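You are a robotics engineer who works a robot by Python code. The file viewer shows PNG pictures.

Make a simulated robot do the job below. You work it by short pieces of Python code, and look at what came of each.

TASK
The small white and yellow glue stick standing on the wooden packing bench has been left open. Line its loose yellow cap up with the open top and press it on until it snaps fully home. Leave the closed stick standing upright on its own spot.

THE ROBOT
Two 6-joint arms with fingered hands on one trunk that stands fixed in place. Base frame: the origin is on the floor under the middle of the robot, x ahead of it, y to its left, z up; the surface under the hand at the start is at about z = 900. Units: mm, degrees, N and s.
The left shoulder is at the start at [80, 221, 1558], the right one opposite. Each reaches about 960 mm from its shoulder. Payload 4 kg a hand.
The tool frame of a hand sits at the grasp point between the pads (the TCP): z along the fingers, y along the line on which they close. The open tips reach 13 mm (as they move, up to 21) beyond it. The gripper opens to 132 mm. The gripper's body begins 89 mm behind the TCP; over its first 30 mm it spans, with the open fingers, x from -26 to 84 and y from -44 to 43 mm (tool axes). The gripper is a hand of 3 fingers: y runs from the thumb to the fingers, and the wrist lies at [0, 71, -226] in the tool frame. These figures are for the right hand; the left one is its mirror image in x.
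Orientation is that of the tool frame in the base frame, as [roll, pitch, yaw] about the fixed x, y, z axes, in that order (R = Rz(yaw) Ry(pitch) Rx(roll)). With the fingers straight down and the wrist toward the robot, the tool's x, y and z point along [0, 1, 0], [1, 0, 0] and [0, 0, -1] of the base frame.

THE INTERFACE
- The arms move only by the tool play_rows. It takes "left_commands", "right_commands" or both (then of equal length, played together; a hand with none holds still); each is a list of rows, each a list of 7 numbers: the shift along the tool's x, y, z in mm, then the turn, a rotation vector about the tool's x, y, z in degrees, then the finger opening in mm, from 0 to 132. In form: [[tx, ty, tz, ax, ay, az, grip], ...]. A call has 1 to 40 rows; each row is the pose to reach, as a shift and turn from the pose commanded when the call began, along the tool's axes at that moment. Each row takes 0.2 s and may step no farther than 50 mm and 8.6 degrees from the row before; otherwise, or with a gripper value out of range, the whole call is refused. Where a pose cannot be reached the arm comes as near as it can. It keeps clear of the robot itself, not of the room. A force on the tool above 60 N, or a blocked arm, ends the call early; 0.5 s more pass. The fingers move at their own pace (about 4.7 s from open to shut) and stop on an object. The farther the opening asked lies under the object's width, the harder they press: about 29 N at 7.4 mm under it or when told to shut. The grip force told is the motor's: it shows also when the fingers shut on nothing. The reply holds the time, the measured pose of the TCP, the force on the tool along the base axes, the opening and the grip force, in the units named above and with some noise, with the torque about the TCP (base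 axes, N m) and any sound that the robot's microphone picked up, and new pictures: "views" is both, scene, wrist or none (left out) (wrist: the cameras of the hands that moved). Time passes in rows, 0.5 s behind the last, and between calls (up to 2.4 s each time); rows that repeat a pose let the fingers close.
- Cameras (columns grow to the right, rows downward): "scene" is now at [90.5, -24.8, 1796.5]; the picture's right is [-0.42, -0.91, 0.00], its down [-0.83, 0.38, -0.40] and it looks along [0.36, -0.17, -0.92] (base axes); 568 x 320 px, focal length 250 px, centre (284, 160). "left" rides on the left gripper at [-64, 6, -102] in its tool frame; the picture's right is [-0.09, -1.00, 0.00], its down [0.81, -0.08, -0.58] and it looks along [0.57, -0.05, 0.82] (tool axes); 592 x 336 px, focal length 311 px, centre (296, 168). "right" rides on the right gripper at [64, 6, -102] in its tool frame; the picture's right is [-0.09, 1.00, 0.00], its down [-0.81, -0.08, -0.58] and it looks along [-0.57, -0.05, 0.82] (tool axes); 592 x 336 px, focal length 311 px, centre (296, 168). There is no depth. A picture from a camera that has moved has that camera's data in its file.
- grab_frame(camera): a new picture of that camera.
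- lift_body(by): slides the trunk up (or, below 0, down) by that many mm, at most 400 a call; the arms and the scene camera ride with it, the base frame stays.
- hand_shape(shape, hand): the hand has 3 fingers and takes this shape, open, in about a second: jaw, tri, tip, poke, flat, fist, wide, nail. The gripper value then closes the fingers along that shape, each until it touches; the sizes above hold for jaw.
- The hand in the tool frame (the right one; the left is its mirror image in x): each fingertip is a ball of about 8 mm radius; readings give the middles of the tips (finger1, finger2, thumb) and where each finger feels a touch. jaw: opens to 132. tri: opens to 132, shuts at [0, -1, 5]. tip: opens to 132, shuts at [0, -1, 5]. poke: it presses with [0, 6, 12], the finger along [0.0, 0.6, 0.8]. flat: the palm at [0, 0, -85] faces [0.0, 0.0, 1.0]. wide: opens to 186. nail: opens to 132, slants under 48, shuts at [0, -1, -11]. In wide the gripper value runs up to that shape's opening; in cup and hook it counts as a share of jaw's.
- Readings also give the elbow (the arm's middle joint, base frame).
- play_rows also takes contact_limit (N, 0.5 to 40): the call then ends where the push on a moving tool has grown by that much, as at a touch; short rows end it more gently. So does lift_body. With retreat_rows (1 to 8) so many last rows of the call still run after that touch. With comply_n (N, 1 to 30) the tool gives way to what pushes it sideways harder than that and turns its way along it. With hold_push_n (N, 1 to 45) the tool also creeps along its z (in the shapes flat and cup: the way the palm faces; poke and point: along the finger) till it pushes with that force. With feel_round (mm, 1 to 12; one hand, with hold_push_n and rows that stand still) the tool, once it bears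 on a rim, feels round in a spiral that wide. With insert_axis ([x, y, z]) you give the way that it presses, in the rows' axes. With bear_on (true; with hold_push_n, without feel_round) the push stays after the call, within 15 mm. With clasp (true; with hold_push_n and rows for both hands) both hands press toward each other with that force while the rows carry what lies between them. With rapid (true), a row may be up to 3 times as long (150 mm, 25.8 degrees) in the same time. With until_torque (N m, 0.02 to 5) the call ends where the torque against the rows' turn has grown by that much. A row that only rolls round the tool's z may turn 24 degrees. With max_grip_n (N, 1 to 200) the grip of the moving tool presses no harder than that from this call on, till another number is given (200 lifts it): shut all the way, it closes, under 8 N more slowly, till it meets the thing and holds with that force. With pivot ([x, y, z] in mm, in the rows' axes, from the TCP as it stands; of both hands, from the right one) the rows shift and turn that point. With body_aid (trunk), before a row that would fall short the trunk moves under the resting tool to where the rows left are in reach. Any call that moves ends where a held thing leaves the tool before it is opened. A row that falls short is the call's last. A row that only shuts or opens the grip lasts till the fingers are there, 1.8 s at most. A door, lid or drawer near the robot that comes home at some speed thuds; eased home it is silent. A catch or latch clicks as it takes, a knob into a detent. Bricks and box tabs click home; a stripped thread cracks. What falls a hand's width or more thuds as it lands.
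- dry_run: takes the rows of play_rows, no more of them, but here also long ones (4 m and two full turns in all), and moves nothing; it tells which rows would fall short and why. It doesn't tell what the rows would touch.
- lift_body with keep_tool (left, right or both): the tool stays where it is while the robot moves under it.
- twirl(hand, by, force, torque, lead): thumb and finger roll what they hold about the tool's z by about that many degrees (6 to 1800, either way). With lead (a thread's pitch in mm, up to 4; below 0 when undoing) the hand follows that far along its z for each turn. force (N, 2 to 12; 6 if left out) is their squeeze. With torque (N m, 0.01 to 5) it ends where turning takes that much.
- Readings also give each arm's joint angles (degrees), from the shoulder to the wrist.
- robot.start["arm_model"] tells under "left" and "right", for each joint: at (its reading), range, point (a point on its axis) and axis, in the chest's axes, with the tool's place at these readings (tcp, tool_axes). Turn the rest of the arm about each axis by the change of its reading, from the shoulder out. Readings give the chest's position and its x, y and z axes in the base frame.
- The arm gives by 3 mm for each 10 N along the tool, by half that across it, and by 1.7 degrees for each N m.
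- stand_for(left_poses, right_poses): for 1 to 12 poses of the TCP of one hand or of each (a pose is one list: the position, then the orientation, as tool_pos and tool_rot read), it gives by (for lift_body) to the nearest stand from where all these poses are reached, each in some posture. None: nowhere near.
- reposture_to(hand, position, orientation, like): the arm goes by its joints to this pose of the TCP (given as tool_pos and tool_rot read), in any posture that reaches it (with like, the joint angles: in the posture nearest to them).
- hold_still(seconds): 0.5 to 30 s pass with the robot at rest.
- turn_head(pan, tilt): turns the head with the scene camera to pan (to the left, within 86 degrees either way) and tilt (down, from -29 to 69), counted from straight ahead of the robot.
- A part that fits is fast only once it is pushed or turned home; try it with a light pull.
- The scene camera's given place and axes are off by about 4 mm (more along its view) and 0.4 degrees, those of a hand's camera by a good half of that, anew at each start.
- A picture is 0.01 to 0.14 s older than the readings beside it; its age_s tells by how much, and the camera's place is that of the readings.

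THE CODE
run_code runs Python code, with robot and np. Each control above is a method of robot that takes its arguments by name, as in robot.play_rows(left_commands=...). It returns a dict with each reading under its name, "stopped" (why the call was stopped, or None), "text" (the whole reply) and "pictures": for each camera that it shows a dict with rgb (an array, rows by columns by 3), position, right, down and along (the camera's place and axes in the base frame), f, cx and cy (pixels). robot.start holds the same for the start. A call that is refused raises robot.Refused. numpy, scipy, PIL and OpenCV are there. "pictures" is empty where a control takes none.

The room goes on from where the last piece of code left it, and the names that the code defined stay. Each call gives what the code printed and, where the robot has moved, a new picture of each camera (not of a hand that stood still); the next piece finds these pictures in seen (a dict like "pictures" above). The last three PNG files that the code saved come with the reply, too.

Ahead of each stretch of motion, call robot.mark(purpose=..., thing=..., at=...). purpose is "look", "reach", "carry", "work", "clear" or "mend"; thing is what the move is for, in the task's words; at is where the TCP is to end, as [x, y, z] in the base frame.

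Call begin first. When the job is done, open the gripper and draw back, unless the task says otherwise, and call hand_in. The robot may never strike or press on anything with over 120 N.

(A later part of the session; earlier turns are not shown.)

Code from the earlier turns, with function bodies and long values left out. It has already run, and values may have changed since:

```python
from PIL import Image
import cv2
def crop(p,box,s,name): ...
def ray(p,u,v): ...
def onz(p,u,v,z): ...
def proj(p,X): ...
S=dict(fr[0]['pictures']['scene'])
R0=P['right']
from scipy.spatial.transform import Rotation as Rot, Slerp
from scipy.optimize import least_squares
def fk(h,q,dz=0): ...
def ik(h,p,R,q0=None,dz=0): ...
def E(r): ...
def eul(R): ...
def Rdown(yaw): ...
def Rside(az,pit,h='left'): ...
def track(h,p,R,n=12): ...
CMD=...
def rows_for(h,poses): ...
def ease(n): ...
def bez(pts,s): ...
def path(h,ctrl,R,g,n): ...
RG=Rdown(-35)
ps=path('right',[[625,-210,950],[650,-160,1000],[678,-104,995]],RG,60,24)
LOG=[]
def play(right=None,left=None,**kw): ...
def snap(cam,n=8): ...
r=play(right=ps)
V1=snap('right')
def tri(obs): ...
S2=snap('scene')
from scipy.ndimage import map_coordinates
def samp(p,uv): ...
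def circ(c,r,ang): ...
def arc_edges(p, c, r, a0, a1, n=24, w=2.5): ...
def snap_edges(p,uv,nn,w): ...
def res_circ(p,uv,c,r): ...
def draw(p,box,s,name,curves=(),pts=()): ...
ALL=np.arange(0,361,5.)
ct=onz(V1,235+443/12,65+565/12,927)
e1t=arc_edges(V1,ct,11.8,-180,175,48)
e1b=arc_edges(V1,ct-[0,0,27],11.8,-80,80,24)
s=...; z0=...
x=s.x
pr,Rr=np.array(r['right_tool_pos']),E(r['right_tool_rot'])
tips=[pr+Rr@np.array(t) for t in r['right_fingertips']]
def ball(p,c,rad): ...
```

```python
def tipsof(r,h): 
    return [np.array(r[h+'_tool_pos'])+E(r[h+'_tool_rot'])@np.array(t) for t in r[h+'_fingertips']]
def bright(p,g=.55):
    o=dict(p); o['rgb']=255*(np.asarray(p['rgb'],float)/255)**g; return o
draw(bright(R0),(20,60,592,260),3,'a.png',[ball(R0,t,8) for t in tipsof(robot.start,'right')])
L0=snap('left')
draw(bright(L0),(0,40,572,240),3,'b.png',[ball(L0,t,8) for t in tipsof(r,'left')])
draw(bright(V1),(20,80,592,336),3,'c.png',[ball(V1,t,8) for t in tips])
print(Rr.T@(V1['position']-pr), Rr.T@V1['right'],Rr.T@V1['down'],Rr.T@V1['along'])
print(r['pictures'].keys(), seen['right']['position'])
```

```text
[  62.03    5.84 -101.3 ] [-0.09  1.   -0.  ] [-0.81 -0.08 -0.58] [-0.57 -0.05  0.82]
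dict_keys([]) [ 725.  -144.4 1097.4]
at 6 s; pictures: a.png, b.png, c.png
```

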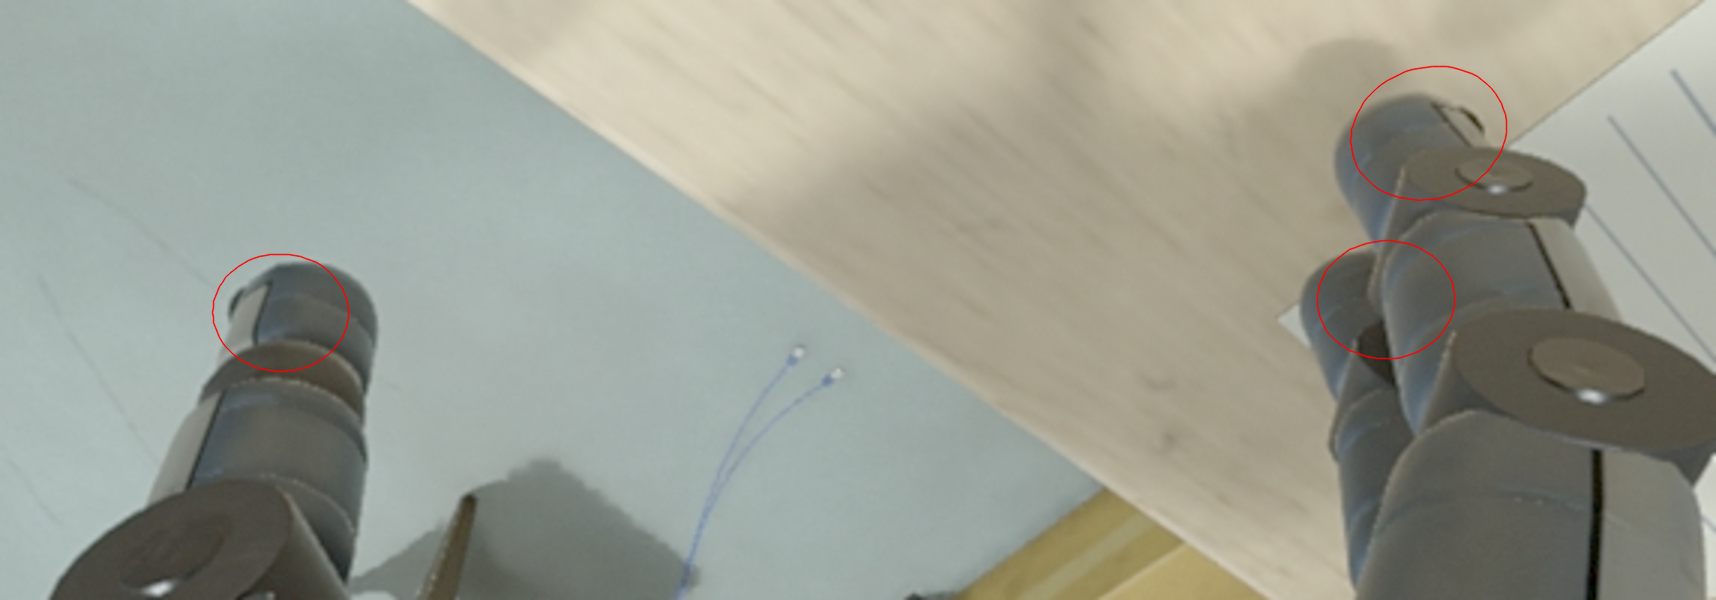

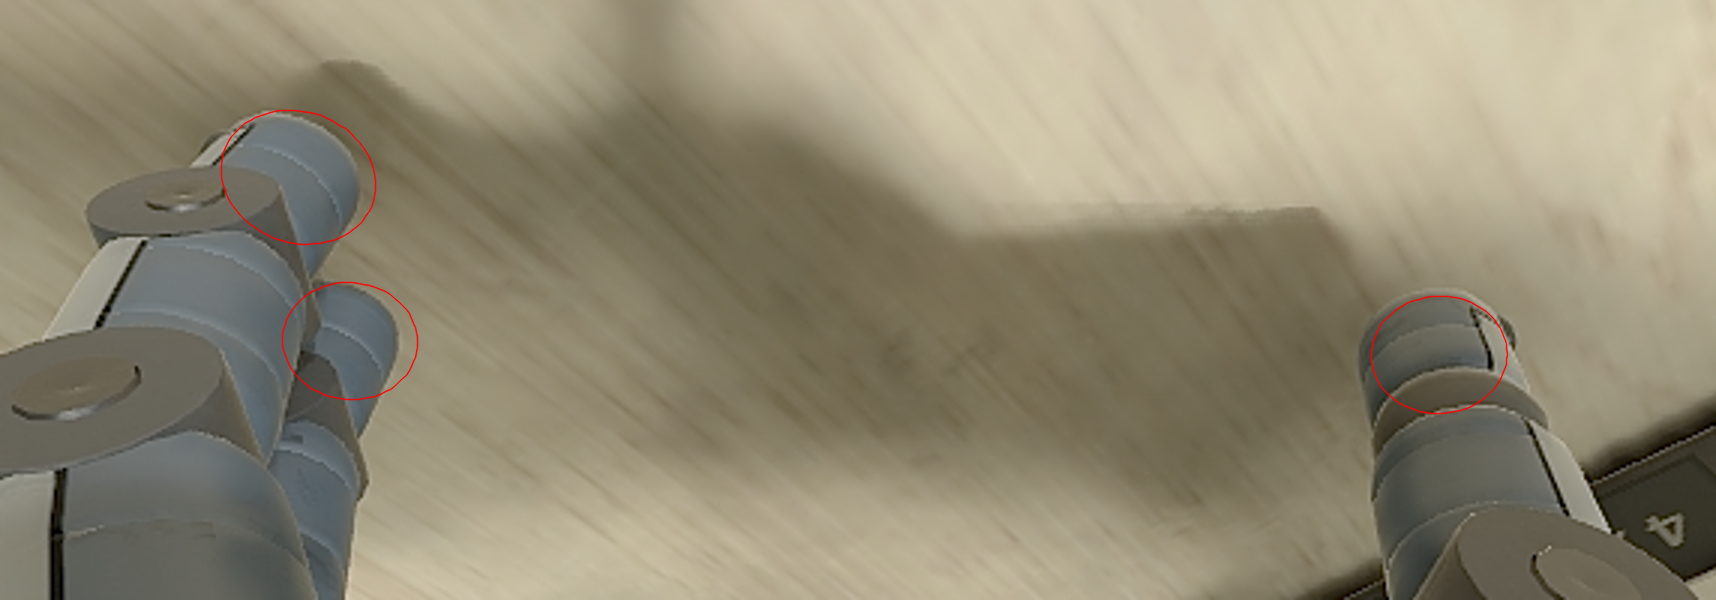

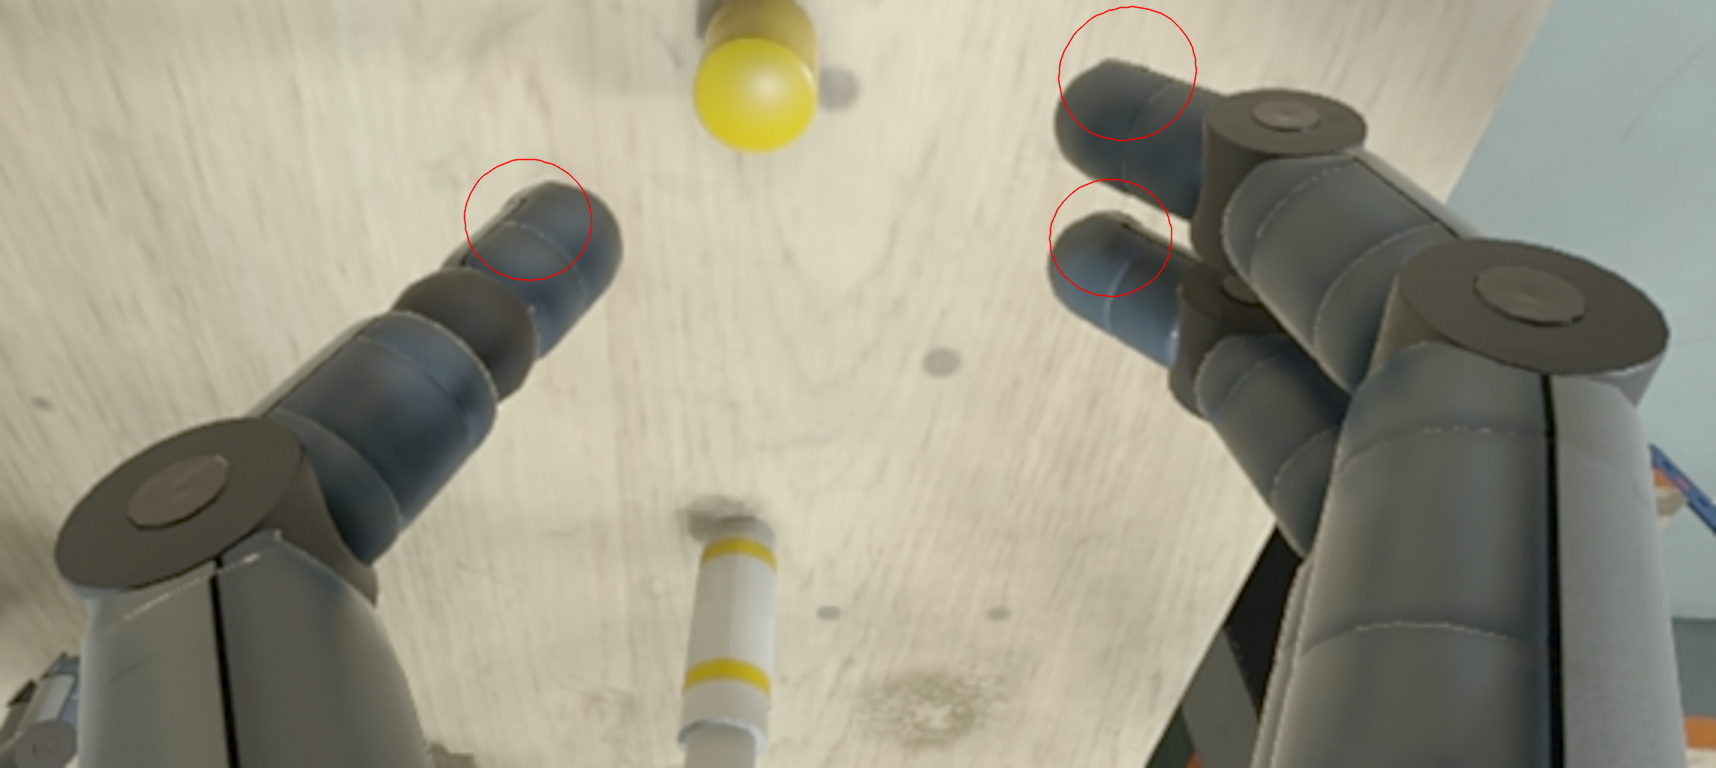

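```python
robot.mark(purpose='reach',thing='yellow cap',at=[675,-85,952])
r2=play(right=path('right',[[676,-90,980],[675,-85,952]],RG,44,7))
V2=snap('right')
np.set_printoptions(precision=4)
for rr,V in ((robot.start,R0),(r,V1),(r2,V2)):
    p_,R_=np.array(rr['right_tool_pos']),E(rr['right_tool_rot'])
    print(R_.T@(V['position']-p_), R_.T@V['right'],R_.T@V['down'],R_.T@V['along'],V['position'])
np.set_printoptions(precision=2)
ct=np.array([673.19,-82.38,927.16])
draw(bright(V2),(180,80,420,220),6,'a.png',[circ(ct,12.29,ALL),circ(ct-[0,0,27.16],12.29,ALL)]+[ball(V2,t,8) for t in tipsof(r2,'right')])
```

```text
clock: 7.7
left_tool_pos: [599.4, 221.0, 941.4]
left_tool_rot: [-179.9, 0.0, 90.0]
left_ft_force: [1.3, -0.3, 0.9]
left_wrist_torque: [-0.01, 0.02, 0.0]
left_grip_width: 131.9
left_grasp_force: 0.1
left_shape: jaw
left_fingertips: [[-11.4, 74.1, 5.4], [12.2, 73.4, 5.3], [-0.2, -74.4, 4.3]]
left_joint angles: [0.0, 38.9, 0.0, 36.8, 0.0, -115.7, 0.0]
left_elbow: [344.2, 218.7, 1288.0]
right_tool_pos: [673.5, -84.3, 954.9]
right_tool_rot: [179.9, 0.1, -34.8]
right_ft_force: [-0.8, -0.5, 0.4]
right_wrist_torque: [-0.01, 0.02, 0.01]
right_grip_width: 43.0
right_grasp_force: 0.1
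right_shape: jaw
right_fingertips: [[11.8, 29.7, 5.6], [-12.1, 29.7, 5.1], [-0.4, -30.5, 4.1]]
right_joint angles: [-8.1, 29.5, 0.0, 55.4, 32.9, -59.7, 122.4]
right_elbow: [296.0, -193.2, 1252.5]
right joints allow a turn about the tool's z of: [30.0, -50.0]
trunk travel left (down, up): [-811.0, 29.0]
chest position: [5.1, 0.2, 1558.4]
chest axes: [[1.0, 0.0, -0.0035], [0.0, 1.0, -0.0002], [0.0035, 0.0002, 1.0]]
head pan, tilt: [-24.5, 66.4]
[  64.9       5.4235 -101.1096] [-0.093   0.9957  0.001 ] [-0.8152 -0.0755 -0.5743] [-0.5716 -0.0542  0.8188] [ 606.  -156.5 1043.9]
[  62.0294    5.8442 -101.3   ] [-0.0932  0.9957 -0.0034] [-0.8139 -0.0782 -0.5758] [-0.5734 -0.0509  0.8177] [ 725.  -144.4 1097.4]
[  62.106     6.2103 -101.2979] [-0.0941  0.9955 -0.001 ] [-0.814  -0.0775 -0.5756] [-0.5731 -0.0534  0.8177] [ 721.2 -124.8 1056.1]
at 8 s; pictures: scene, right, a.png
```

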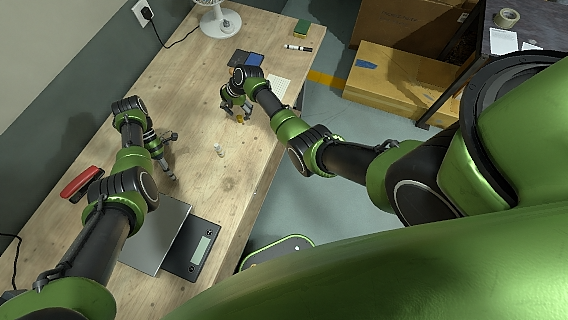

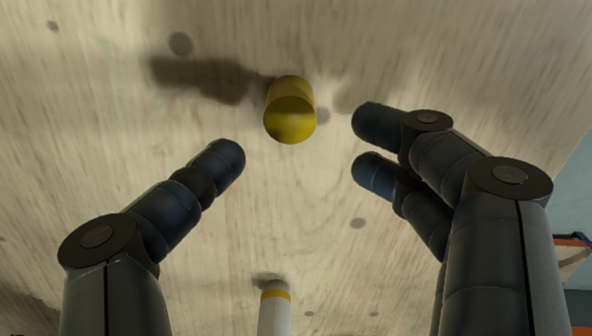

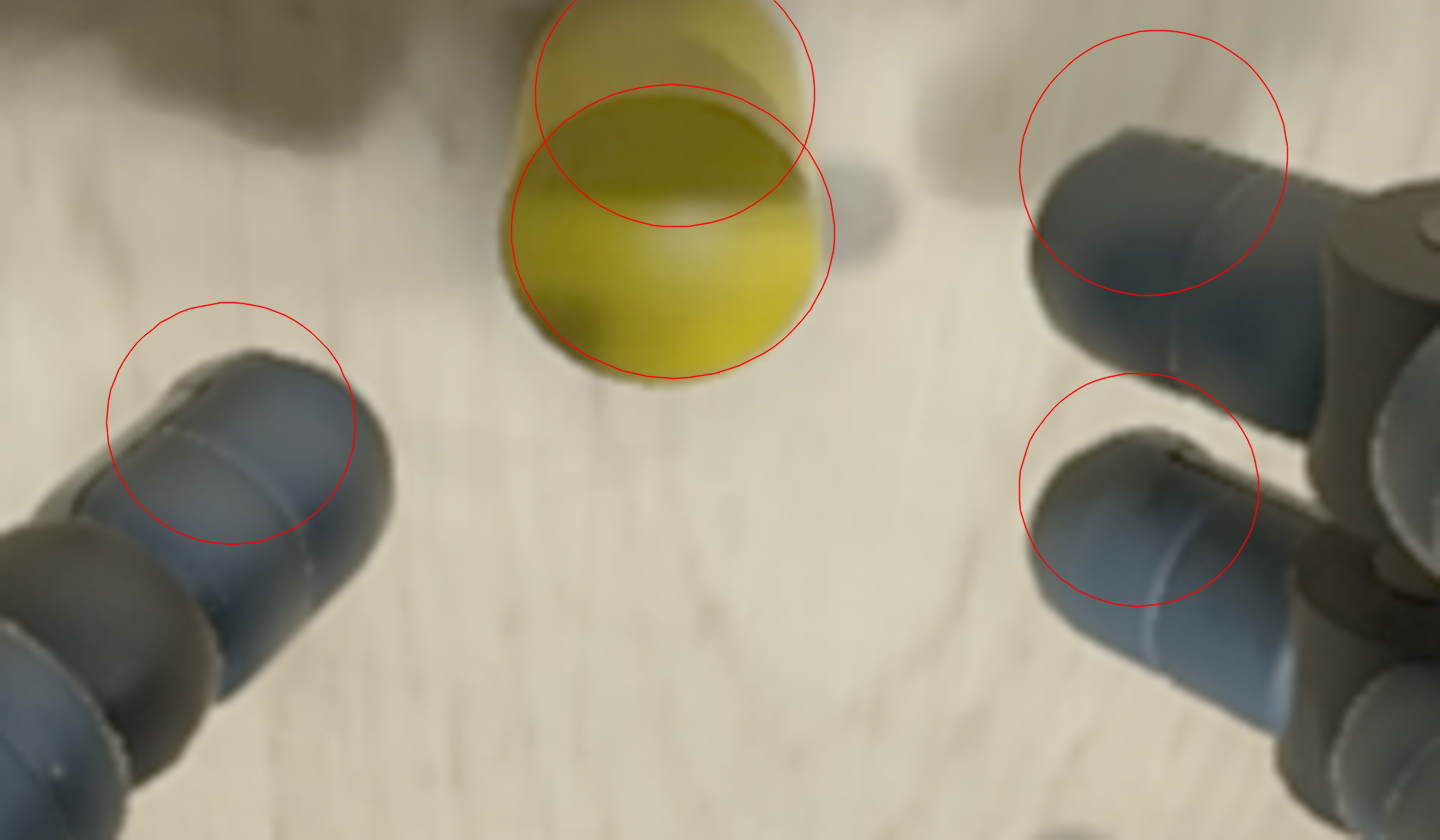

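```python
ct2=onz(V2,180+660/6,80+240/6,927)
e2t=arc_edges(V2,ct2,12.2,-180,175,48); e2b=arc_edges(V2,ct2-[0,0,27],12.2,-80,80,24)
def f(x):
    t=[x[0],x[1],x[2]]; b=[x[0],x[1],x[4]]
    return np.r_[res_circ(V1,e1t,t,x[3]),res_circ(V1,e1b,b,x[3]),res_circ(V2,e2t,t,x[3]),res_circ(V2,e2b,b,x[3])]
s=least_squares(f,[*ct,12.2,900],loss='soft_l1',f_scale=.3); print(s.x,s.fun.std())
for z0 in (895,900,905):
    s=least_squares(lambda x:np.r_[res_circ(V2,e2t,[x[0],x[1],x[2]],x[3]),res_circ(V2,e2b,[x[0],x[1],z0],x[3])],[*ct,11.8],loss='soft_l1',f_scale=.3)
    print(z0,s.x,s.fun.std())
def blob(p,u,v,w):
    for it in range(3):
        U,Vv=np.meshgrid(np.arange(-w,w+.1,.5),np.arange(-w,w+.1,.5)); g=samp(p,np.stack([U+u,Vv+v],-1)).mean(-1)
        m=(U**2+Vv**2<w*w); th=(np.percentile(g[m],85)+np.percentile(g[m],5))/2; k=(g<th)&m
        u+=U[k].mean(); v+=Vv[k].mean()
    return u,v
for a,b,w in [((186.5,52.5),(181,44),16),((88.5,39),(52,26),8),((333.5,200.5),(358,223),11),((296,284.5),(309,314),6),((353,285),(374,314),6)]:
    a=blob(V1,*a,w); b=blob(V2,*b,w)
    print(tri([(V1,*a),(V2,*b)]), onz(V1,*a,900)-onz(V2,*b,900))
print(seen['right']['position'], snap('right')['position'])
crop(bright(V2),(340,90,460,230),7,'a.png')
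```

```text
[669.31 -77.67 916.19  13.33 886.53] 0.6853760170816852
895 [671.75 -79.83 923.2   12.71] 0.16354822284509193
900 [673.29 -81.23 927.33  12.32] 0.1635482220041382
905 [674.82 -82.63 931.45  11.92] 0.16354822196370827
(array([725.04, -99.33, 995.02]), [array([4.1, 9.9]), array([ -5. , -11.9])]) [ 4.41 -3.2   0.  ]
(array([769.4 , -23.85, 905.1 ]), [array([-0.2,  0.7]), array([ 0.1, -0.7])]) [-0.22 -0.99  0.  ]
(array([569.02, -55.42, 896.38]), [array([-0.6,  0.5]), array([ 0.5, -0.5])]) [-0.24 -1.29  0.  ]
(array([502.98,  42.42, 899.52]), [array([-0.6,  0.3]), array([ 0.5, -0.2])]) [-0.13 -1.38  0.  ]
(array([462.28,  -1.95, 898.45]), [array([-0.6,  0.4]), array([ 0.5, -0.4])]) [-0.03 -1.49  0.  ]
[ 721.2 -124.8 1056.1] [ 721.2 -124.8 1056.1]
at 8 s; pictures: a.png
```

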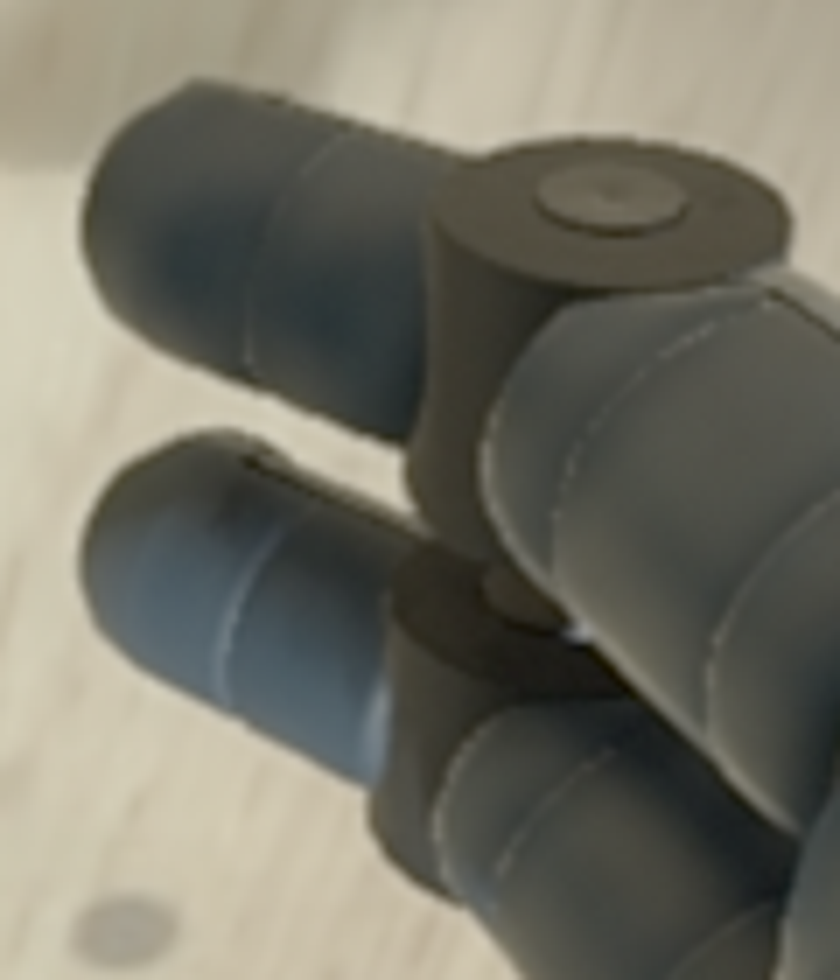

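```python
def line_plane(p,a,b,w=2.5):
    a,b=np.array(a,float),np.array(b,float); uv=a+np.linspace(0,1,25)[:,None]*(b-a); t=(b-a)/np.linalg.norm(b-a)
    e=snap_edges(p,uv,np.tile([t[1],-t[0]],(25,1)),w)
    vx,vy,x0,y0=cv2.fitLine(e.astype(np.float32),cv2.DIST_HUBER,0.3,.001,.001).ravel()
    if vx*t[0]+vy*t[1]<0: vx,vy=-vx,-vy
    n=np.cross(ray(p,x0,y0)[1],ray(p,x0+vx*10,y0+vy*10)[1]); return n/np.linalg.norm(n),e
c7=lambda u,v:(340+u/7,90+v/7); c6=lambda u,v:(180+u/6,80+v/6)
Ls=[((c7(300,105),c7(450,152)),(c7(200,365),c7(390,439))),((c7(300,462),c7(400,514)),(c7(190,697),c7(350,777))),((c6(150,412),c6(60,490)),(c6(330,595),c6(235,685)))]
p_,R_=np.array(r2['right_tool_pos']),E(r2['right_tool_rot'])
T=[np.array([12,29.7,5.3]),np.array([-12,29.7,5.3]),np.array([0,-30.5,4.0])]
N=[];es=[]
for (l1,l2),t in zip(Ls,T):
    n1,ea=line_plane(V2,*l1); n2,eb=line_plane(V2,*l2); es+=[ea,eb]
    n=R_.T@(n1+n2); n/=np.linalg.norm(n); N.append(n)
    ax=np.cross(n,[1,0,0]); print('axis',ax/np.linalg.norm(ax), 'r',(R_.T@(n1-n2))@(t-[64,6,-102])/2)
N=np.array(N); c=np.linalg.solve(N,[n@t for n,t in zip(N,T)]); print('cam',c, np.linalg.svd(N)[1])
V2c=dict(V2); V2c['position']=p_+R_@c
draw(bright(V2c),(180,80,420,220),6,'a.png',[ball(V2c,p_+R_@t,8) for t in T],es)
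```

```text
axis [ 0.   -0.66  0.76] r 7.301397275512052
axis [ 0.   -0.65  0.76] r 7.457110169579308
axis [-0.    0.43  0.9 ] r -8.483579998057493
cam [  72.72    6.65 -112.07] [1.51 0.84 0.07]
at 8 s; pictures: a.png
```

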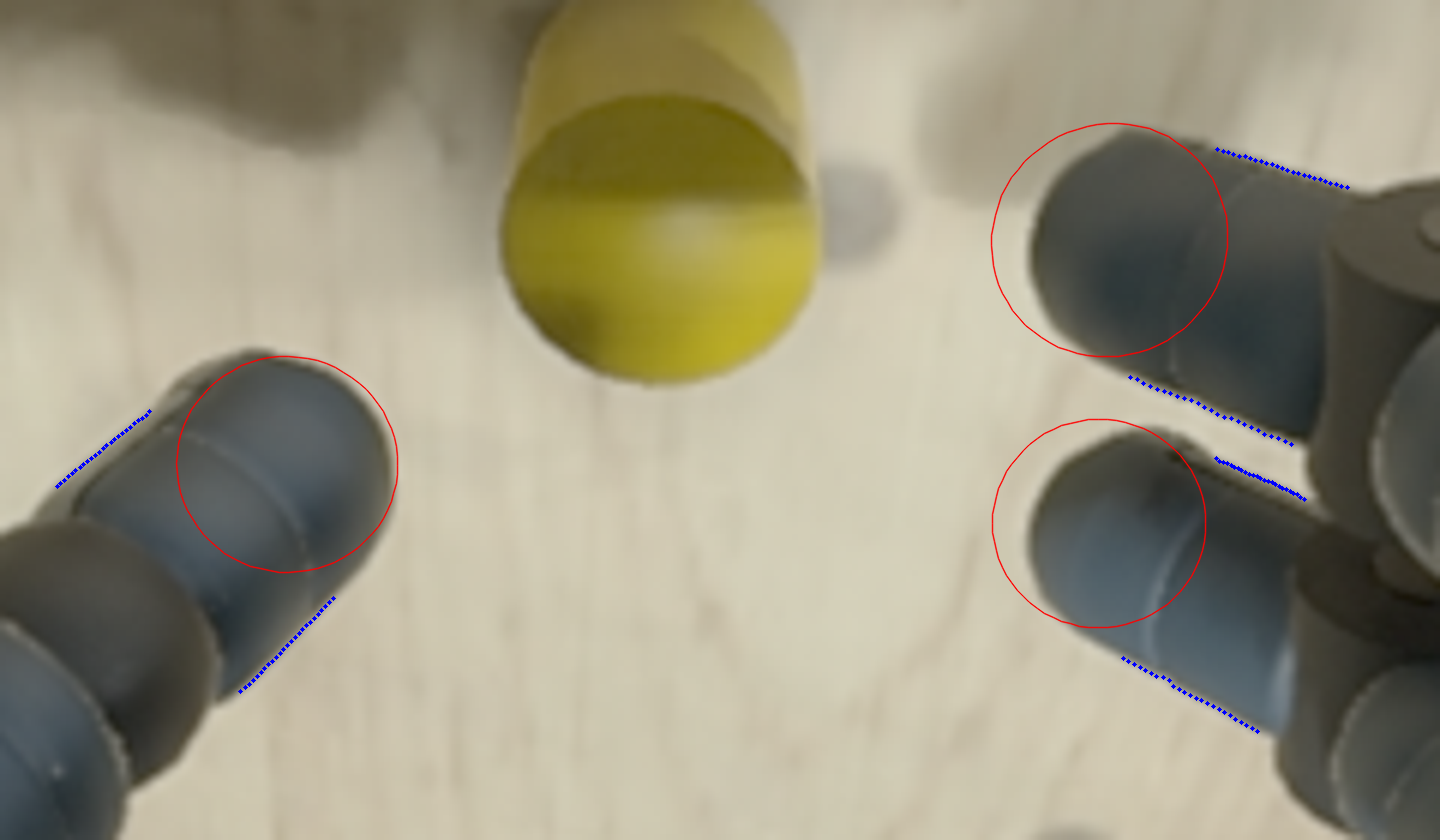

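```python
tgt=CMD['right'][0]+[5.7,0.6,-29.4]
robot.mark(purpose='reach',thing='yellow cap',at=[679.3,-83.7,925.5])
r3=play(right=path('right',[tgt+[0,0,18],tgt],RG,44,6),contact_limit=5)
V3=snap('right')
def fitcap(V,c,h=27.25,rad=12.3,w=3):
    c=np.array(c,float)
    for it in range(3):
        et=arc_edges(V,c,rad,-180,175,48,w); eb=arc_edges(V,c-[0,0,h],rad,-75,75,24,w)
        s=least_squares(lambda x:np.r_[res_circ(V,et,x,rad),res_circ(V,eb,x-[0,0,h],rad)],c,loss='cauchy',f_scale=.4); c=s.x; w=2
    return c,[et,eb],np.median(abs(s.fun))
c3,es,e=fitcap(V3,[673.3,-81.2,927.3]); print(c3,e, RG.T@(c3-V3['position'])+[68.6,5.9,-105.8])
draw(bright(V3),(180,70,420,220),6,'a.png',[circ(c3,12.3,ALL),circ(c3-[0,0,27.25],12.3,ALL)],es)
S3=snap('scene'); crop(S3,(215,95,265,135),20,'b.png')
```

```text
clock: 9.5
left_tool_pos: [599.4, 221.0, 941.3]
left_tool_rot: [-179.9, 0.0, 90.0]
left_ft_force: [-0.2, 0.4, 0.0]
left_wrist_torque: [0.02, -0.02, 0.02]
left_grip_width: 131.9
left_grasp_force: 0.0
left_shape: jaw
left_fingertips: [[-11.4, 74.1, 5.4], [12.2, 73.4, 5.3], [-0.2, -74.4, 4.3]]
left_joint angles: [0.0, 38.9, 0.0, 36.9, 0.0, -115.7, 0.0]
left_elbow: [344.2, 218.7, 1288.0]
right_tool_pos: [678.9, -84.5, 924.2]
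right_tool_rot: [179.7, 0.1, -34.9]
right_ft_force: [-0.1, 0.6, 0.7]
right_wrist_torque: [0.0, 0.02, 0.0]
right_grip_width: 43.0
right_grasp_force: 0.1
right_shape: jaw
right_fingertips: [[11.8, 29.7, 5.6], [-12.1, 29.7, 5.1], [-0.4, -30.5, 4.1]]
right_joint angles: [-8.1, 32.9, 0.0, 44.5, 35.7, -53.5, 117.3]
right_elbow: [311.3, -187.7, 1265.2]
right joints allow a turn about the tool's z of: [30.0, -30.0]
trunk travel left (down, up): [-811.0, 29.0]
chest position: [5.3, 0.3, 1558.4]
chest axes: [[1.0, 0.0, -0.0036], [0.0, 1.0, -0.0002], [0.0036, 0.0002, 1.0]]
head pan, tilt: [-24.5, 66.4]
[674.29 -82.22 927.39] 0.15041848159132104 [ 0.73  1.56 -7.39]
at 9 s; pictures: scene, right, a.png, b.png
```

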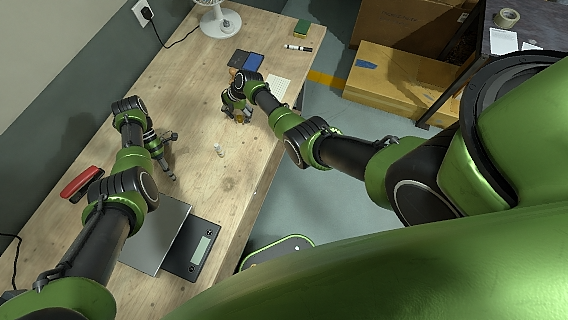

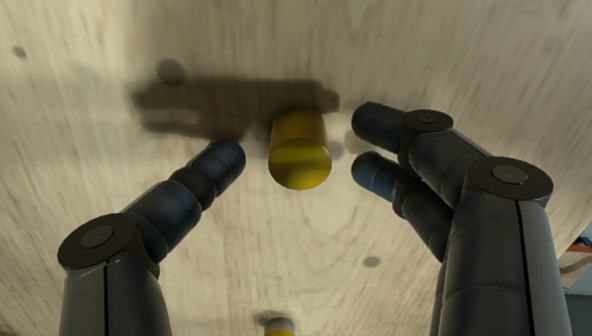

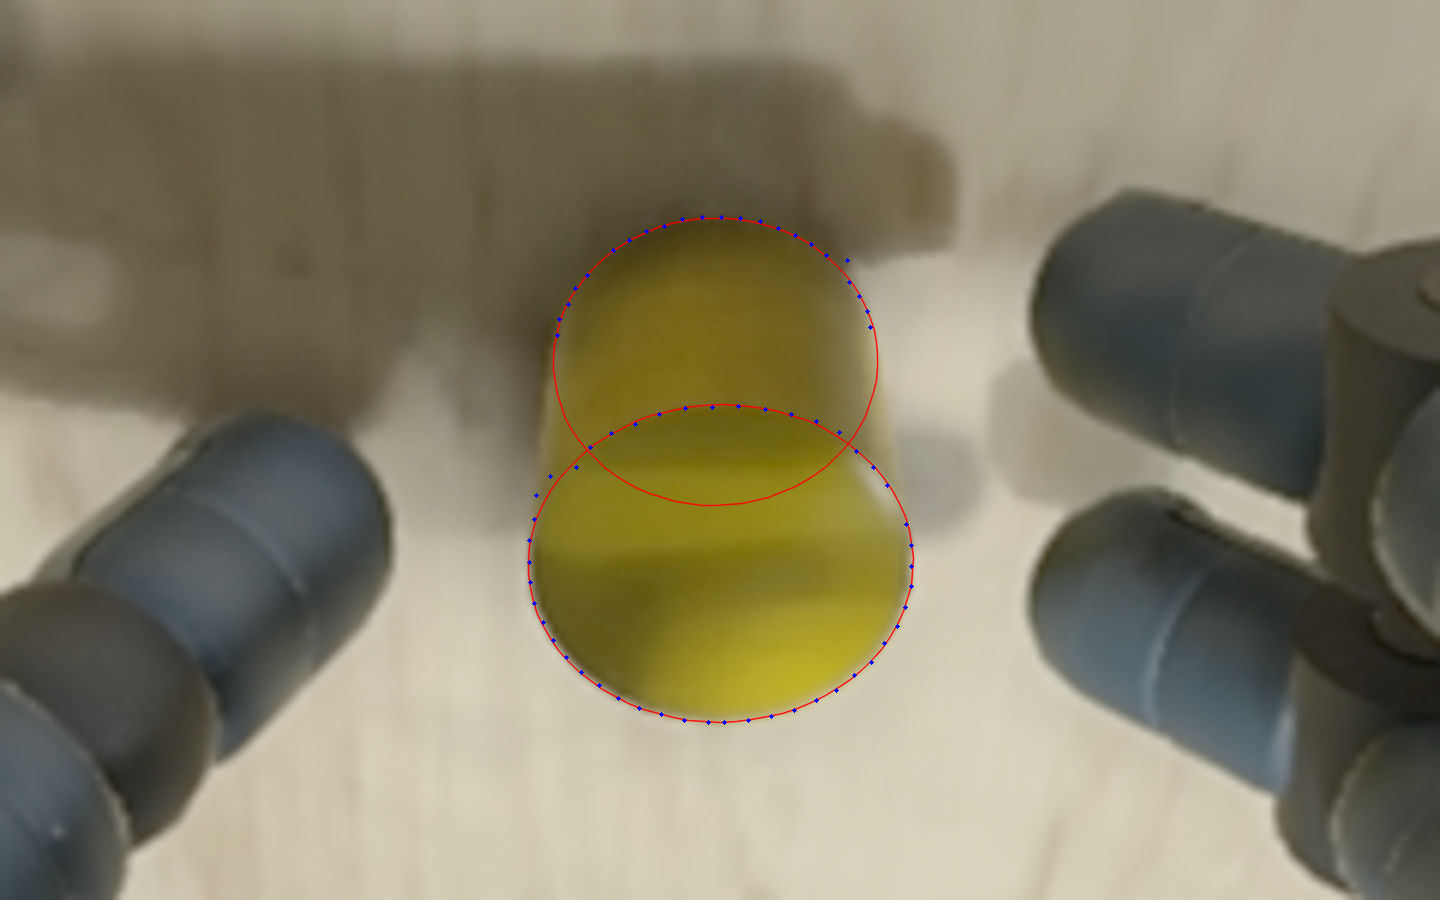

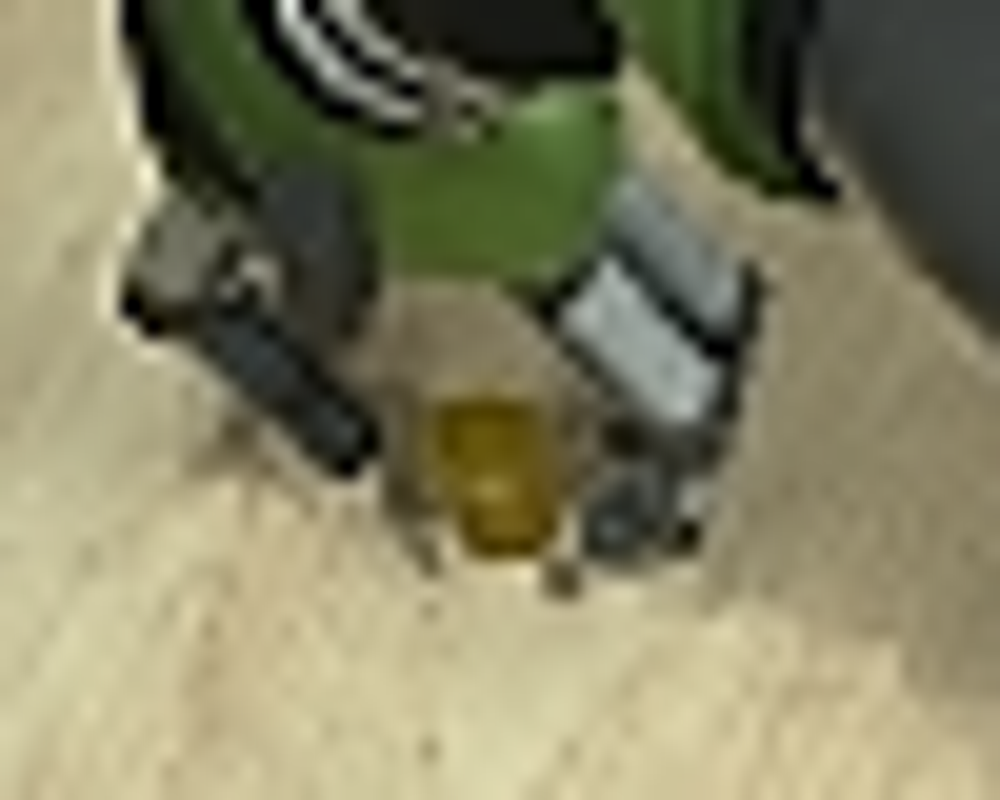

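```python
robot.mark(purpose='reach',thing='yellow cap',at=[679,-84.5,924.5])
p=CMD['right'][0]
r4=play(right=[(p,RG,g) for g in (26,0)],max_grip_n=22)
V4=snap('right')
c4,es,e=fitcap(V4,c3,w=4); print(c4,e, RG.T@(c4-V4['position'])+[68.6,5.9,-105.8])
draw(bright(V4),(180,70,420,220),6,'a.png',[circ(c3,12.3,ALL),circ(c3-[0,0,27.25],12.3,ALL)],es)
```

```text
clock: 11.6
left_tool_pos: [599.4, 221.0, 941.5]
left_tool_rot: [-179.9, 0.0, 90.0]
left_ft_force: [-0.5, 0.1, 0.4]
left_mean force: [-0.07, -0.14, 0.12]
left_wrist_torque: [0.04, -0.02, -0.04]
left_grip_width: 131.9
left_grasp_force: 0.1
left_shape: jaw
left_fingertips: [[-11.4, 74.1, 5.4], [12.2, 73.4, 5.3], [-0.2, -74.4, 4.3]]
left_joint angles: [0.0, 38.9, 0.0, 36.9, 0.0, -115.7, 0.0]
left_elbow: [344.2, 218.7, 1288.0]
right_tool_pos: [678.8, -84.4, 924.1]
right_tool_rot: [179.8, 0.1, -34.8]
right_ft_force: [0.4, -0.5, 0.4]
right_mean force: [0.07, -0.03, -0.04]
right_wrist_torque: [0.02, -0.02, -0.01]
right_grip_width: 18.6
right_grasp_force: 22.1
right_shape: jaw
right_fingertips: [[12.6, 15.8, 4.9], [-11.7, 17.2, 4.3], [-0.2, -14.1, 2.0]]
right_touch: [[9.0, 12.6, 4.4], [-8.2, 12.9, 4.8], [-0.4, -9.1, 2.8]]
right_joint angles: [-8.1, 32.9, 0.0, 44.5, 35.7, -53.5, 117.3]
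right_elbow: [311.3, -187.7, 1265.2]
right joints allow a turn about the tool's z of: [30.0, -30.0]
trunk travel left (down, up): [-811.0, 29.0]
chest position: [5.1, 0.3, 1558.4]
chest axes: [[1.0, 0.0, -0.0035], [0.0, 1.0, -0.0002], [0.0035, 0.0002, 1.0]]
head pan, tilt: [-24.5, 66.4]
[673.49 -83.41 928.9 ] 0.550185678749836 [ 0.9   3.02 -8.9 ]
at 12 s; pictures: scene, right, a.png
```

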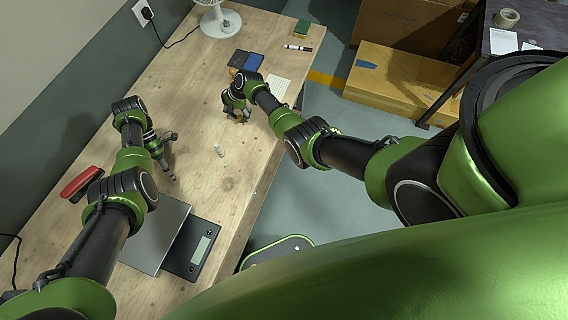

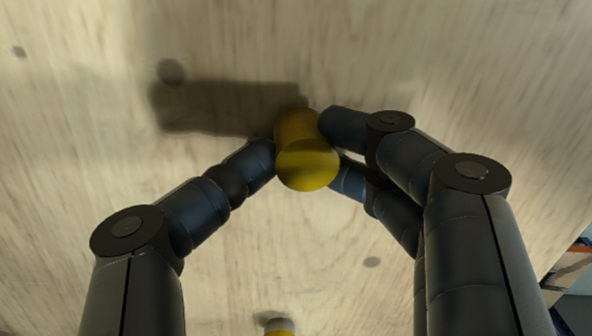

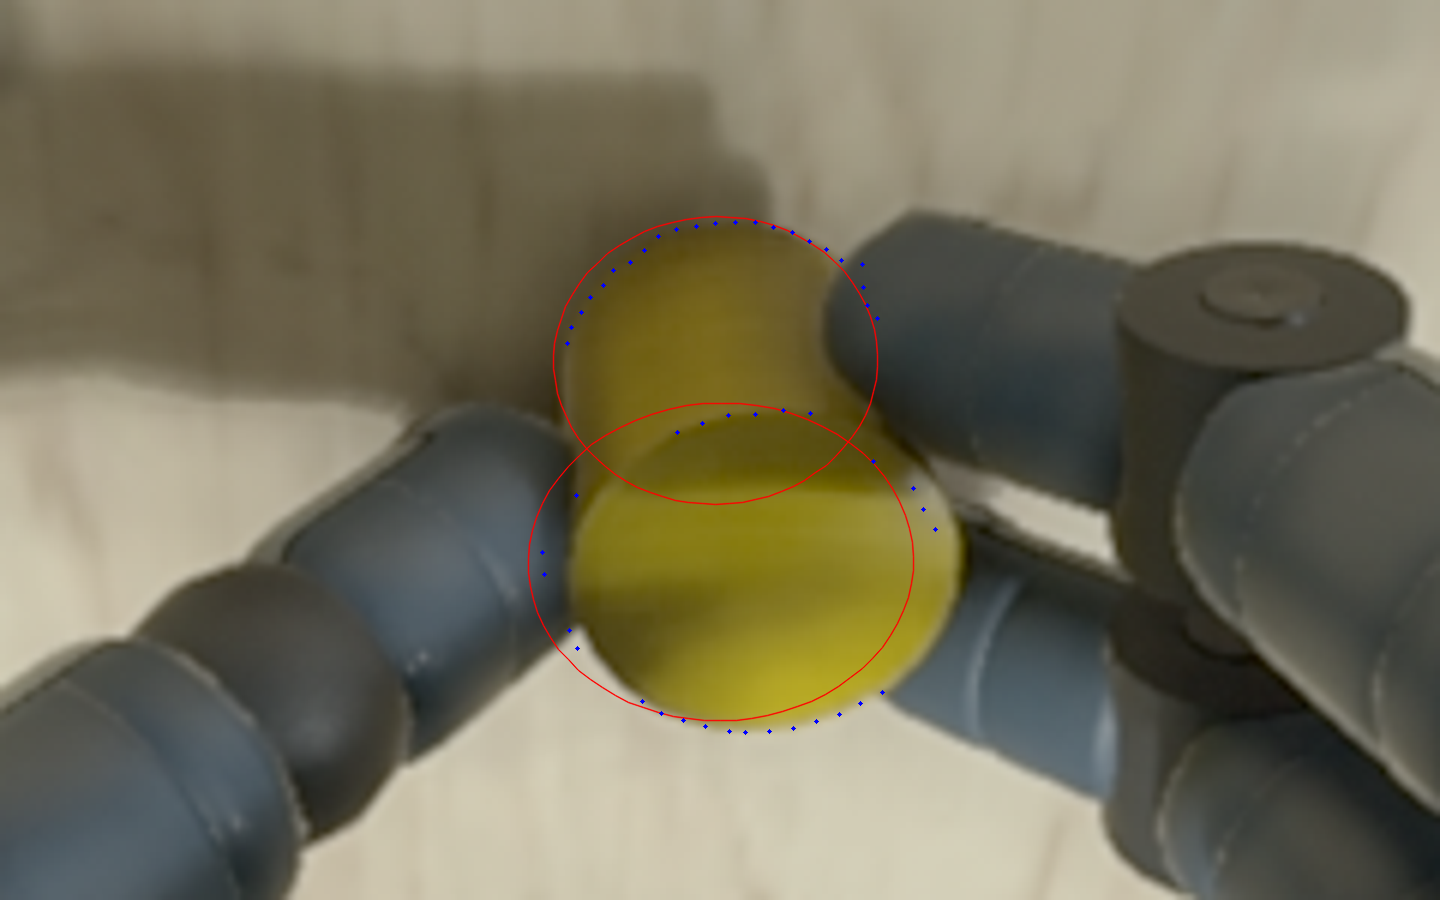

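```python
def basis(ax):
    ax=np.array(ax,float); ax/=np.linalg.norm(ax); a=np.cross([0,1,0],ax); a/=np.linalg.norm(a); return a,np.cross(ax,a),ax
def circ2(c,ax,r,ang):
    a,b,_=basis(ax); t=np.radians(ang); return np.array(c)+r*(np.outer(np.cos(t),a)+np.outer(np.sin(t),b))
def arc2(p,c,ax,r,angs,w):
    d=np.array(p['position'])-c; an=np.degrees(np.arctan2(d[1],d[0]))+np.array(angs,float)
    uv=proj(p,circ2(c,ax,r,an)); t=proj(p,circ2(c,ax,r,an+1))-uv; t/=np.linalg.norm(t,axis=1)[:,None]
    return snap_edges(p,uv,np.c_[t[:,1],-t[:,0]],w)
def res2(p,uv,c,ax,r):
    C=proj(p,circ2(c,ax,r,np.arange(0,360,1.))); T=np.roll(C,-1,0)-np.roll(C,1,0); T/=np.linalg.norm(T,axis=1)[:,None]
    k=np.linalg.norm(uv[:,None]-C[None],axis=2).argmin(1); d=uv-C[k]; return d[:,0]*T[k,1]-d[:,1]*T[k,0]
HC,RC=27.25,12.3
def fitcap5(V,t,b,ta=np.arange(-180,180,5),ba=np.arange(-75,76,5),w=2.5):
    ax=(t-b)/np.linalg.norm(t-b); x=np.r_[t,ax[:2]/ax[2]]
    def un(x):
        ax=np.r_[x[3:5],1]; ax/=np.linalg.norm(ax); return x[:3],x[:3]-HC*ax,ax
    for it in range(4):
        t,b,ax=un(x); et=arc2(V,t,ax,RC,ta,w); eb=arc2(V,b,ax,RC,ba,w); w=1.5
        def f(x):
            t,b,ax=un(x); return np.r_[res2(V,et,t,ax,RC),res2(V,eb,b,ax,RC)]
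        s=least_squares(f,x,loss='cauchy',f_scale=.3,x_scale=[1,1,1,.03,.03]); x=s.x
    return (*un(x),[et,eb],np.median(abs(s.fun)))
t3,b3,ax3,_,e=fitcap5(V3,c3,c3-[0,0,HC]); print('V3',t3,b3,np.degrees(RG.T@ax3),e)
t4,b4,ax4,es,e=fitcap5(V4,onz(V4,180+767/6,70+571/6,928.3),onz(V4,180+728/6,70+366/6,901.1)); print('V4',t4,b4,np.degrees(RG.T@ax4),e)
print(RG.T@(t4-V4['position'])+[68.6,5.9,-105.8],RG.T@(b4-V4['position'])+[68.6,5.9,-105.8])
draw(bright(V4),(240,90,370,205),8,'a.png',[circ2(t4,ax4,RC,ALL),circ2(b4,ax4,RC,ALL)],es)
# stick in V1
c10=lambda u,v:(220+u/10,236+v/10)
pn=onz(V1,*c10(470,160),900); d=pn-V1['position']; d[2]=0; d/=np.linalg.norm(d); sc=pn+11.7*d; print('stick',sc)
for nm,uv,rad in [('b1a',(463,229),12.3),('b1b',(457,288),12.3),('b2a',(425,632),12.3),('b2b',(418,707),12.3),('sh',(405,833),12.3)]:
    o,dd=ray(V1,*c10(*uv)); k=((sc-rad*d-o)@d)/(dd@d); print(nm,o+k*dd)
draw(V1,(220,236,310,336),10,'b.png',[circ(sc+[0,0,h],12.3,ALL) for h in (0,69)])
```

```text
V3 [674.2  -82.15 927.29] [674.31 -82.23 900.04] [ -0.3  -0.  -57.3] 0.1435172693534313
V4 [672.64 -84.53 928.82] [673.8  -83.   901.64] [ -0.16   4.04 -57.15] 0.15330404673012354
[ 0.84  4.42 -8.82] [ 0.92  2.51 18.36]
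stick [553.12  37.78 900.  ]
b1a [561.61  28.87 908.59]
b1b [561.65  28.91 915.23]
b2a [561.67  28.93 949.47]
b2b [561.68  28.94 956.06]
sh [561.76  29.01 966.53]
at 12 s; pictures: a.png, b.png
```

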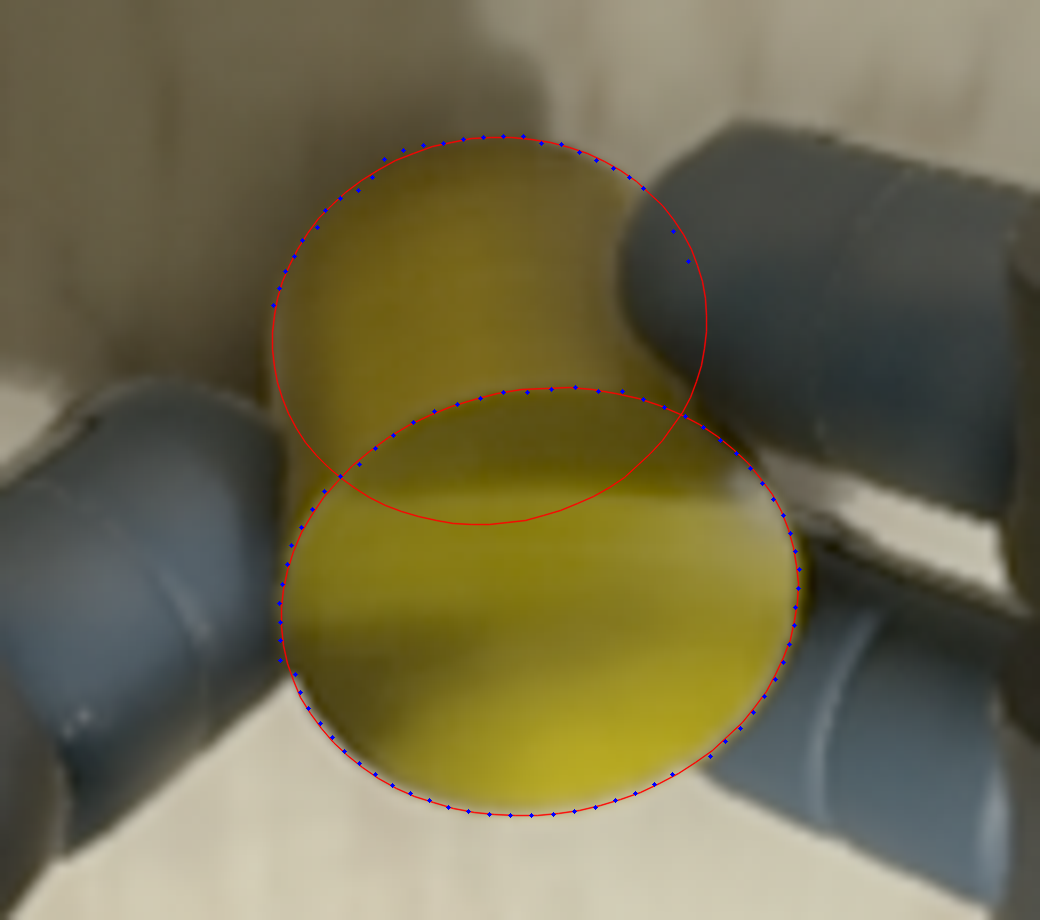

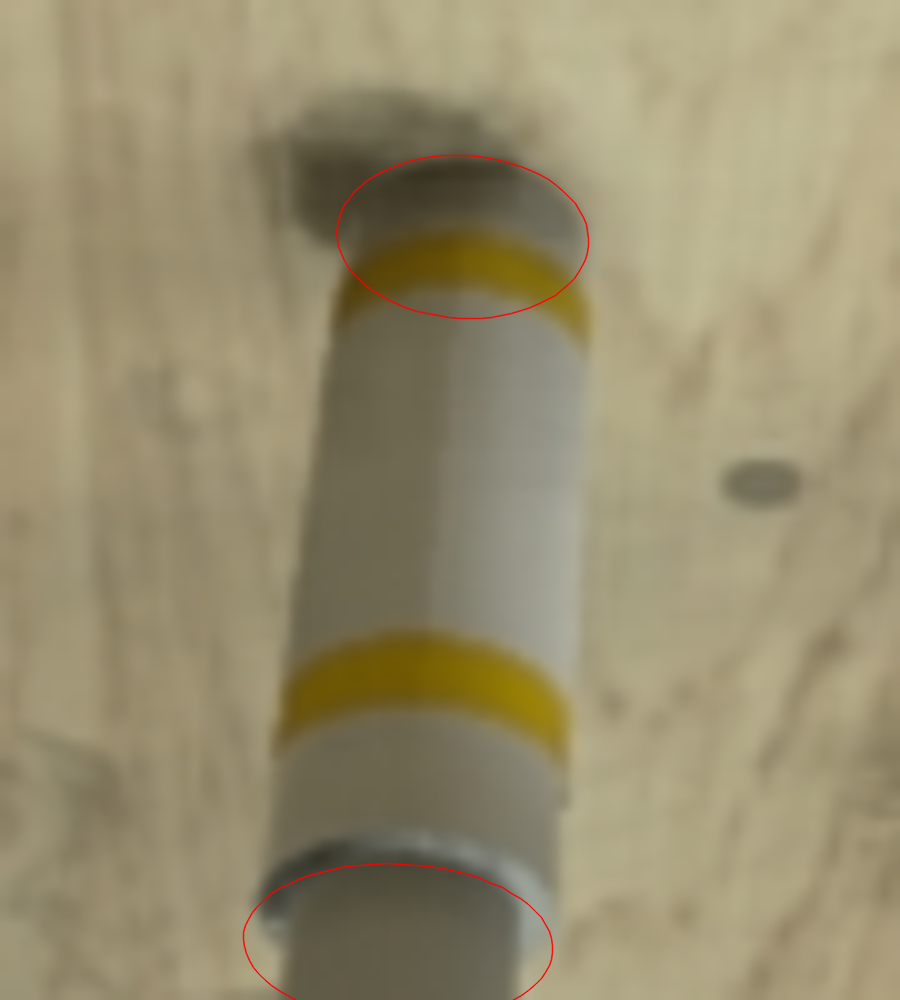

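```python
CAMT=np.array([68.6,5.9,-105.8])
RT=RG@Rot.from_euler('x',-4.0,degrees=True).as_matrix()
bt=np.array([0.9,2.5,18.4])
tgt=np.array([558.3,33.7,1042])-RT@bt
p=CMD['right'][0]
ps=path('right',[p+[0,0,110],tgt+[50,-50,10],tgt],RT,0,14)
for q_ in ps: print(q_[0])
d=robot.dry_run(right_commands=rows_for('right',ps)); print(d['text'])
if 'every row' in d['text']:
    robot.mark(purpose='carry',thing='yellow cap',at=[float(v) for v in tgt])
    r5=play(right=ps)
    V5=snap('right')
    crop(bright(V5),(230,20,370,200),6,'a.png')
```

```text
[680.66 -84.35 927.36]
[680.06 -83.76 940.22]
[677.88 -81.55 958.58]
[673.05 -76.67 979.68]
[ 664.88  -68.43 1000.96]
[ 653.32  -56.77 1020.34]
[ 638.96  -42.29 1036.39]
[ 622.91  -26.12 1048.36]
[ 606.53   -9.64 1056.18]
[ 591.22    5.74 1060.32]
[ 578.17   18.84 1061.69]
[ 568.22   28.82 1061.4 ]
[ 561.93   35.11 1060.59]
[ 559.73   37.31 1060.18]
every row is in reach
right fingertips at the last pose, as now bent (base frame): [[558.0, 17.0, 1058.0], [538.0, 30.0, 1058.0], [566.0, 50.0, 1059.0]]
clock: 14.3
left_tool_pos: [599.4, 221.3, 942.1]
left_tool_rot: [-179.9, 0.0, 90.0]
left_ft_force: [0.0, -0.1, -0.5]
left_wrist_torque: [-0.02, -0.02, 0.02]
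left_grip_width: 131.9
left_grasp_force: 0.1
left_shape: jaw
left_fingertips: [[-11.4, 74.1, 5.4], [12.2, 73.4, 5.3], [-0.2, -74.4, 4.3]]
left_joint angles: [0.0, 39.1, 0.0, 36.6, 0.0, -115.7, 0.0]
left_elbow: [345.3, 219.3, 1290.9]
right_tool_pos: [575.6, 22.1, 1064.1]
right_tool_rot: [176.6, -0.2, -34.8]
right_ft_force: [0.0, 0.7, -0.6]
right_wrist_torque: [0.02, 0.03, -0.01]
right_grip_width: 0.3
right_grasp_force: 7.7
right_shape: jaw
right_fingertips: [[11.9, 7.2, 5.1], [-12.3, 6.9, 6.2], [0.2, -7.5, 4.1]]
right_joint angles: [-23.2, 19.9, 0.0, 89.4, 18.6, -77.5, 149.1]
right_elbow: [228.5, -155.5, 1219.2]
right joints allow a turn about the tool's z of: [20.0, -80.0]
trunk travel left (down, up): [-811.0, 29.0]
chest position: [3.5, 1.2, 1557.9]
chest axes: [[1.0, 0.0, -0.0029], [0.0, 1.0, -0.0007], [0.0029, 0.0007, 1.0]]
head pan, tilt: [-24.5, 66.4]
heard: thud, thud
stopped in row 12 (right hand): the held thing left the tool; the commanded pose is now the measured one
at 15 s; pictures: scene, right, a.png
```

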